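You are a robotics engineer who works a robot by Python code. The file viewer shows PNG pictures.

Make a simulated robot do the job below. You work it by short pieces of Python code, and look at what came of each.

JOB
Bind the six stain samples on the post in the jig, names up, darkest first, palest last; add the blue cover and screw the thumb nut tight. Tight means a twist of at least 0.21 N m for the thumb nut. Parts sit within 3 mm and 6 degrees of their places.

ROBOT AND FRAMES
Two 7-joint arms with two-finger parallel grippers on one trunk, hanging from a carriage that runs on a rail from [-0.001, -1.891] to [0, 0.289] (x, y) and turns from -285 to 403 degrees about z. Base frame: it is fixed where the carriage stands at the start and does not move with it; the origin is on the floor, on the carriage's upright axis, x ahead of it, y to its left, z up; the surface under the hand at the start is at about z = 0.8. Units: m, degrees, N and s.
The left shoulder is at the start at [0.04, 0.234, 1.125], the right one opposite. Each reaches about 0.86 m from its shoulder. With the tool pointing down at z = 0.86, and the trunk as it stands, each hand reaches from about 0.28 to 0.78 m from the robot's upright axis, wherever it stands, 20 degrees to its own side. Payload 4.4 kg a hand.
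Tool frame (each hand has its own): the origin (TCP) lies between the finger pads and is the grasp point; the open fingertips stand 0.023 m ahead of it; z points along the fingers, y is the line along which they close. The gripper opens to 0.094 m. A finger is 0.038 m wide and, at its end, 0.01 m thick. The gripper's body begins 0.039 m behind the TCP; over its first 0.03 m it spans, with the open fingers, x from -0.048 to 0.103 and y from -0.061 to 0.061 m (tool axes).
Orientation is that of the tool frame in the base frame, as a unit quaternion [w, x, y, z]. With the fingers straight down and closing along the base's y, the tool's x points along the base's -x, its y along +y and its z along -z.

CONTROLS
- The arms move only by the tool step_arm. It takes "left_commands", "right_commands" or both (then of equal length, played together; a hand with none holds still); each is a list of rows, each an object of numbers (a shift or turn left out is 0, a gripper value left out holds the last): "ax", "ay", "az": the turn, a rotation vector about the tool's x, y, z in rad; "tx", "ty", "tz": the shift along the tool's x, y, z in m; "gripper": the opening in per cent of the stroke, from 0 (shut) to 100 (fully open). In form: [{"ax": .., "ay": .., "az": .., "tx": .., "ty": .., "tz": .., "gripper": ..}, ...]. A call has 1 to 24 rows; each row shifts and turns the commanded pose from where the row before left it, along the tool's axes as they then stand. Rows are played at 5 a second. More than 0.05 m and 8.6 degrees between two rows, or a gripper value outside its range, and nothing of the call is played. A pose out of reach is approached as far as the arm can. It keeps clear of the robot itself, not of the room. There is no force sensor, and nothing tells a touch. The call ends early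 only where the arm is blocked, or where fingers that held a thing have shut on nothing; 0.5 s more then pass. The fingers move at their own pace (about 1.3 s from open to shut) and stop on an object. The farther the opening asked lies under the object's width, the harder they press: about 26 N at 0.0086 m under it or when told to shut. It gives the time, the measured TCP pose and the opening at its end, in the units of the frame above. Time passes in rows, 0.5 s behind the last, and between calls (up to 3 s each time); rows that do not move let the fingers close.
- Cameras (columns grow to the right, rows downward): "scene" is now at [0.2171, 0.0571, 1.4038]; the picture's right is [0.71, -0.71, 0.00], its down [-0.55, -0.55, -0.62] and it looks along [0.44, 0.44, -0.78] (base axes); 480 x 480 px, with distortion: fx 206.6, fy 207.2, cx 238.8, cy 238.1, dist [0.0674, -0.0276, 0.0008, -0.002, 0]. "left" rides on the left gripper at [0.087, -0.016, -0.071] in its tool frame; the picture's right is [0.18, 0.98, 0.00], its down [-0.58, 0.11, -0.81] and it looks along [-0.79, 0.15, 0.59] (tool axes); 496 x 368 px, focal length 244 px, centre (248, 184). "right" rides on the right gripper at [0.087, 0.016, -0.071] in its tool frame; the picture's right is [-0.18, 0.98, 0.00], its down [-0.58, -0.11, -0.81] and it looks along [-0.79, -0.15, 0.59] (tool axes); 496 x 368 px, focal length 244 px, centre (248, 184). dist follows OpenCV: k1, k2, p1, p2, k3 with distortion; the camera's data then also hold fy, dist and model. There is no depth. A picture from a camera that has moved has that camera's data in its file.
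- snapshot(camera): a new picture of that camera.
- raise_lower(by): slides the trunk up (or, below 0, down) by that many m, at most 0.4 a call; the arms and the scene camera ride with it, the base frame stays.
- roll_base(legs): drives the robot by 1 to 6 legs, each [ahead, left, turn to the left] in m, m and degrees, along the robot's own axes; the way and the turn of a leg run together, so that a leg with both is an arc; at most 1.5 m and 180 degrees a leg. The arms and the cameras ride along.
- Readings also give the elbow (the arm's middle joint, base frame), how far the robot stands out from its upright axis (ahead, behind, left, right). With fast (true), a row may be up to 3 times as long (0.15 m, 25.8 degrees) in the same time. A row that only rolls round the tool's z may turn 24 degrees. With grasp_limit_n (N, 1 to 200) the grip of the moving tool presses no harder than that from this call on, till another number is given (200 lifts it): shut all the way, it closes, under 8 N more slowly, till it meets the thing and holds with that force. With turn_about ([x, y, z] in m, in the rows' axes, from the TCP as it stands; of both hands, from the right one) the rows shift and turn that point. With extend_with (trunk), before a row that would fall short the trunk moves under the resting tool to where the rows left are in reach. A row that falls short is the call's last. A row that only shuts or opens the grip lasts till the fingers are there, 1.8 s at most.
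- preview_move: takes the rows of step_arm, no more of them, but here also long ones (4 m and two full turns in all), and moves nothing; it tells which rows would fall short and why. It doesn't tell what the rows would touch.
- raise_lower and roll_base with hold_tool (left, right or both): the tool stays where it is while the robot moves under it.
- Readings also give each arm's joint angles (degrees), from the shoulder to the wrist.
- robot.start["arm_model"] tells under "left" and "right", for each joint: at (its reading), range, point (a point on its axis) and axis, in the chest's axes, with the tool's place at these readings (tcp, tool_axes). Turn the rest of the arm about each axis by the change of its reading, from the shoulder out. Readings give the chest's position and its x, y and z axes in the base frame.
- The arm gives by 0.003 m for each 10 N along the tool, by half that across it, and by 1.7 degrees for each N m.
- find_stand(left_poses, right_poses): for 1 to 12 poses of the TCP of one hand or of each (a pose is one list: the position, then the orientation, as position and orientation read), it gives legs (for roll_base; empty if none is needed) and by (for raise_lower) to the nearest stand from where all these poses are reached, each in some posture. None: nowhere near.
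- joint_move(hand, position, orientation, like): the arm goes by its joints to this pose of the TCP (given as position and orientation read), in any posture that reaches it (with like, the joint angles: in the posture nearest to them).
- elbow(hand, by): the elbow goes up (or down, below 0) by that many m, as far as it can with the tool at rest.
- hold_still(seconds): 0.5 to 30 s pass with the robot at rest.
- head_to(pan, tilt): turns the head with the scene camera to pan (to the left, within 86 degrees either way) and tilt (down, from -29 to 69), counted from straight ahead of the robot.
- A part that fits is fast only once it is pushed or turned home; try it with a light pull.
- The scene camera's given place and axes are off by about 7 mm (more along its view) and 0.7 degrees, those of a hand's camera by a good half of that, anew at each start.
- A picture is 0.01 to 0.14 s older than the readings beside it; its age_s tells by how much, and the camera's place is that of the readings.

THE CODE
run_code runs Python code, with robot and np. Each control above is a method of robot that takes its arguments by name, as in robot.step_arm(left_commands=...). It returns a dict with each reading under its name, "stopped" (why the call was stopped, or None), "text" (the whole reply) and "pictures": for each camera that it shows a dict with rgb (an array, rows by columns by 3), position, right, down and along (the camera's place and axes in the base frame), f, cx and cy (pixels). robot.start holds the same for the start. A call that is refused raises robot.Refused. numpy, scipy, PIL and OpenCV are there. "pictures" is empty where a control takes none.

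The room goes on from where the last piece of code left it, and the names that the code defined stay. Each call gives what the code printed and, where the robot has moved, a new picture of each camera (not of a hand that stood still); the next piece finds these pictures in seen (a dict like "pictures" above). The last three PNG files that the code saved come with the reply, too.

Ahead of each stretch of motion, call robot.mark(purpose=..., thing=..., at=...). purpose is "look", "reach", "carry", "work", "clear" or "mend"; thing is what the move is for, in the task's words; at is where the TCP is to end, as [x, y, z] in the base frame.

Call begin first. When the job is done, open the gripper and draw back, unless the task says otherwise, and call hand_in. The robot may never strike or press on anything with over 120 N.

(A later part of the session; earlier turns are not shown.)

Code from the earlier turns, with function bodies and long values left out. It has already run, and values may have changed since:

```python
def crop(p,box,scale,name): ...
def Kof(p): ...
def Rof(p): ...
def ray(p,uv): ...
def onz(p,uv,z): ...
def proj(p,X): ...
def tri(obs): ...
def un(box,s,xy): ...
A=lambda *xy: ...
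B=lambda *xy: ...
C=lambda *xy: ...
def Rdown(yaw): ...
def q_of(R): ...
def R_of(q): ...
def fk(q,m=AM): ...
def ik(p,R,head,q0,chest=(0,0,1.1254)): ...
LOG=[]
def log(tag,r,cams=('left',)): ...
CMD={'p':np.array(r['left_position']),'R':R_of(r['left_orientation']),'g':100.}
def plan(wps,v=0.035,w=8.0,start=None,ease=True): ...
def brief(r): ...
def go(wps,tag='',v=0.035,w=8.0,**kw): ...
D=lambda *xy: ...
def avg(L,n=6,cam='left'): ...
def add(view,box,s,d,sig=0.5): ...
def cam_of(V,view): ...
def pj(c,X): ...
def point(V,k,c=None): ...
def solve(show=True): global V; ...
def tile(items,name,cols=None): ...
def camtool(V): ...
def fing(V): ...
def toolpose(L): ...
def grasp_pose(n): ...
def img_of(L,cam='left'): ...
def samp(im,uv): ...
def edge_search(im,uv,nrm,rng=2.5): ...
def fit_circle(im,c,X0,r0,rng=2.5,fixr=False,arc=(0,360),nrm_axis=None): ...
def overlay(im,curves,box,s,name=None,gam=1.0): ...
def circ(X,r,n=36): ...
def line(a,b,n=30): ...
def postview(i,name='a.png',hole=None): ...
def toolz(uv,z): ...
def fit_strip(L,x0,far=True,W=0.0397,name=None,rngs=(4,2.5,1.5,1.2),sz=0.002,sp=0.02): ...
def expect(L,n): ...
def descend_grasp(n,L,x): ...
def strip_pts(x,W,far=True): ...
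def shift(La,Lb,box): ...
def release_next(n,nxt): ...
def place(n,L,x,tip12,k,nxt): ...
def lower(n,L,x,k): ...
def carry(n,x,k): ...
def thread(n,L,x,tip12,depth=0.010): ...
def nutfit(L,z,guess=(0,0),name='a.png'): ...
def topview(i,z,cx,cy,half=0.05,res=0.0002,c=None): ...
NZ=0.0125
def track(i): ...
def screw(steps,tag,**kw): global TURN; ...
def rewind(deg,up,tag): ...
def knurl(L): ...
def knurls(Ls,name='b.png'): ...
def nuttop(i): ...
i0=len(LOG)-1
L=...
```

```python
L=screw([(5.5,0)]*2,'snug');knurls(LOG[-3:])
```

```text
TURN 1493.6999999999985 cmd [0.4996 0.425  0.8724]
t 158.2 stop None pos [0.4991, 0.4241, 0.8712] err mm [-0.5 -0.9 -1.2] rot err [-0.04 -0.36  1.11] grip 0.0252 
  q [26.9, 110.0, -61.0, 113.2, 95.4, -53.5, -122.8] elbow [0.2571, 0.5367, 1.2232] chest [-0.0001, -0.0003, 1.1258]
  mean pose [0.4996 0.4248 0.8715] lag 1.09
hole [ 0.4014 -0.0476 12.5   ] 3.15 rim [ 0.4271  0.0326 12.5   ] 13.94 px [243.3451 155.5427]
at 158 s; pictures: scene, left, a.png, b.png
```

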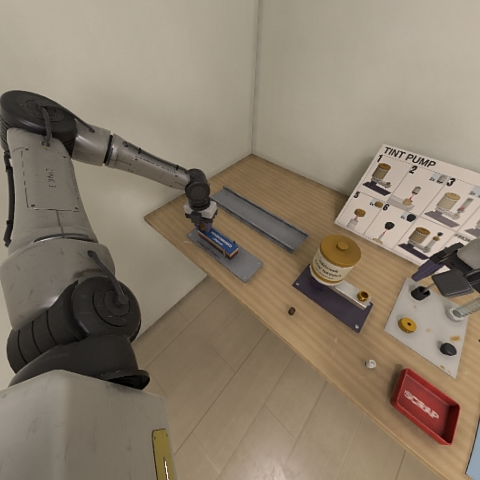

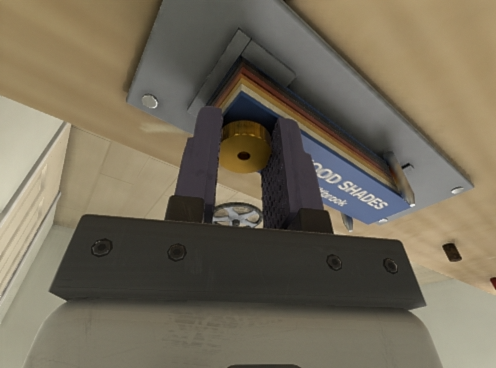

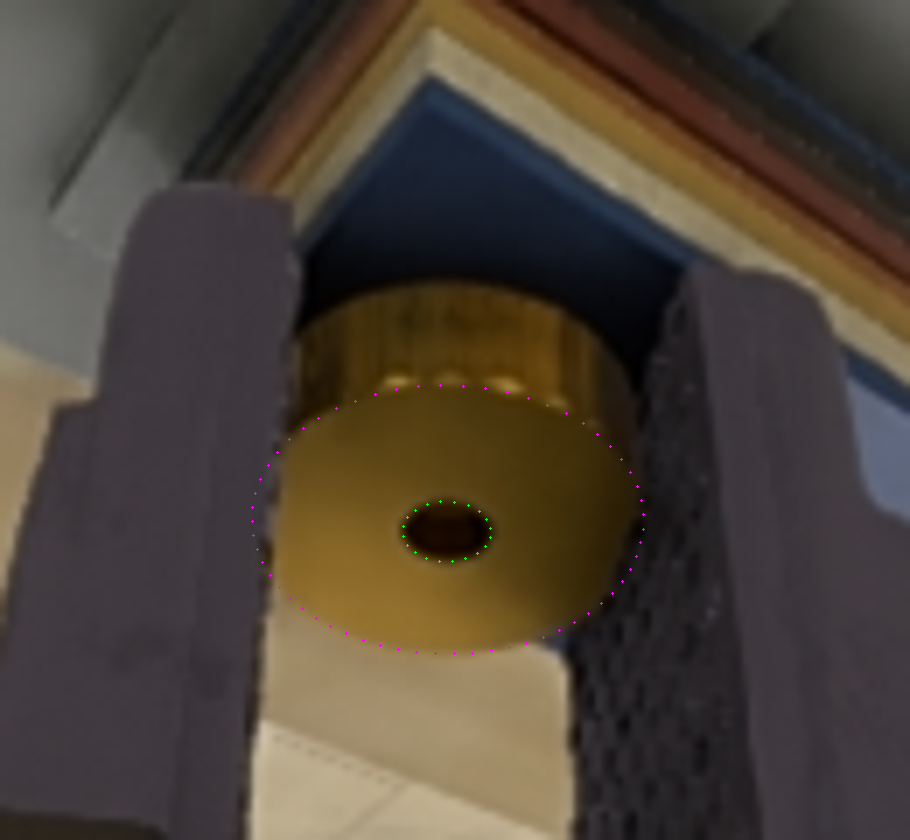

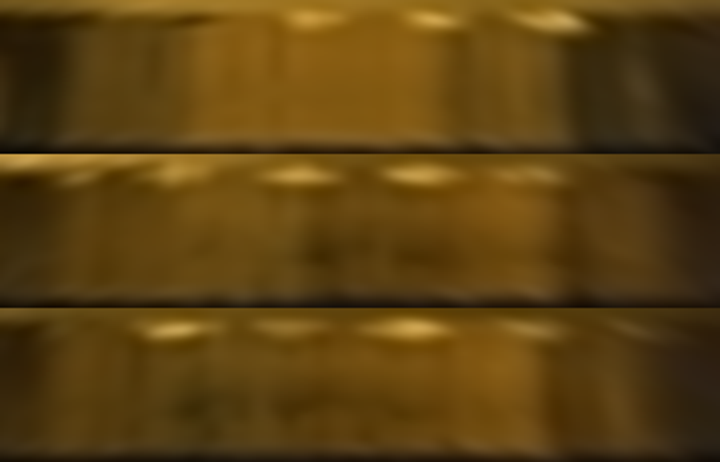

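```python
p=CMD['p'].copy()
robot.mark(purpose='clear',thing='thumb nut',at=[p[0]-0.01,p[1],0.99])
L=go([(p,CMD['R'],70),(p+[0,0,0.03],CMD['R'],None,0.015),([p[0]-0.01,p[1],0.99],CMD['R'],None,0.03)],'clear');avg(L)
crop(L['pics']['left'],(170,20,380,190),5,'a.png')
s=avg(L,cam='scene');crop(s,(170,180,320,295),7,'b.png')
```

```text
t 160.8 stop None pos [0.488, 0.4247, 0.989] err mm [-1.6 -0.3 -1. ] rot err [-0.04 -0.36  0.07] grip 0.0654 
  q [32.6, 120.8, -53.0, 116.8, 107.2, -64.9, -129.3] elbow [0.2065, 0.5308, 1.2799] chest [-0.0003, -0.0, 1.1258]
at 161 s; pictures: scene, left, a.png, b.png
```

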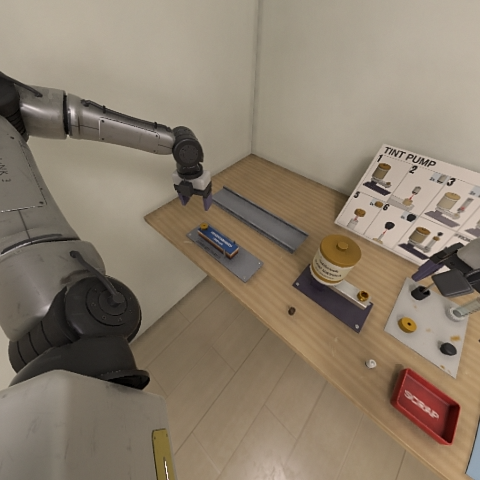

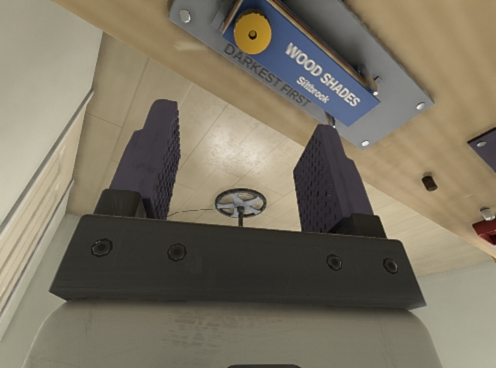

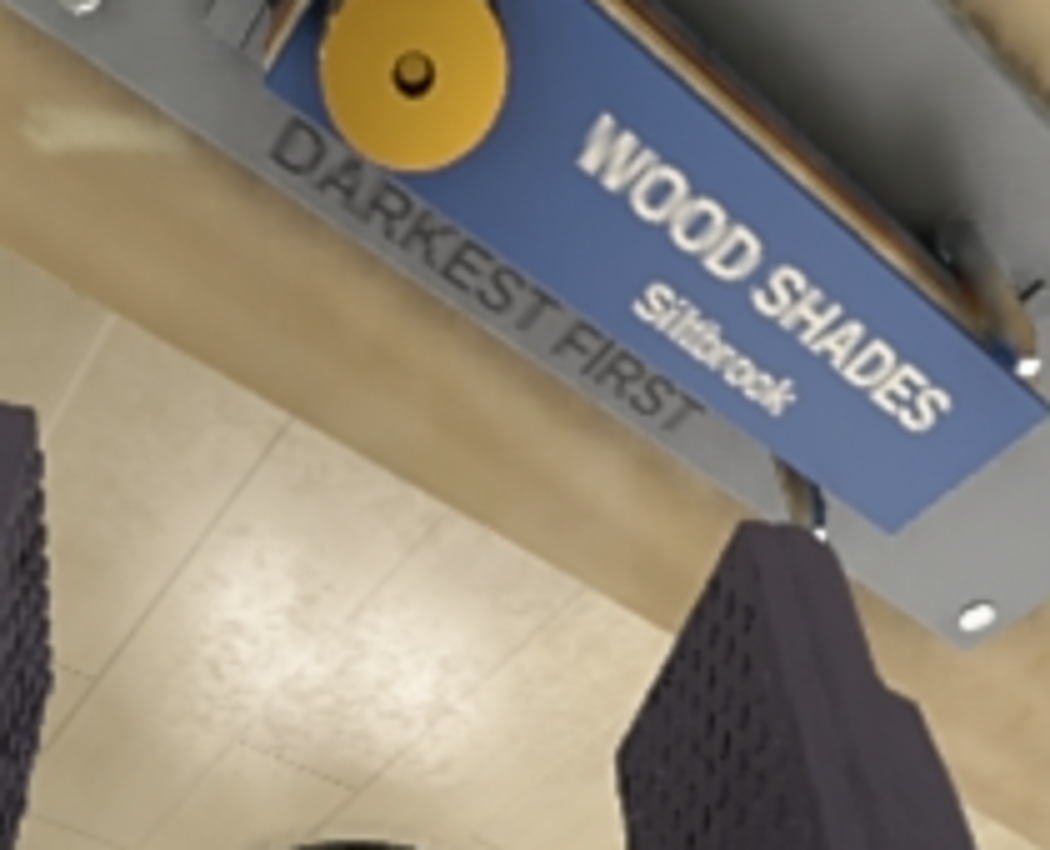

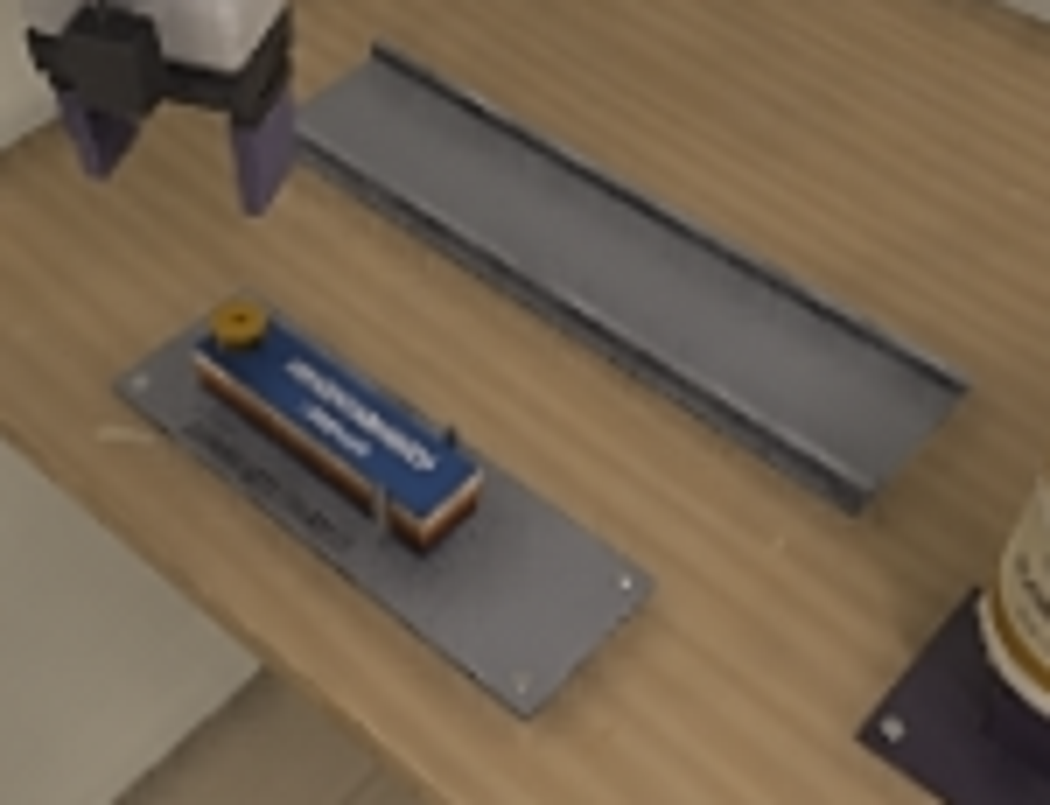

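Request:
hand_in()

```text
Handed in.
```

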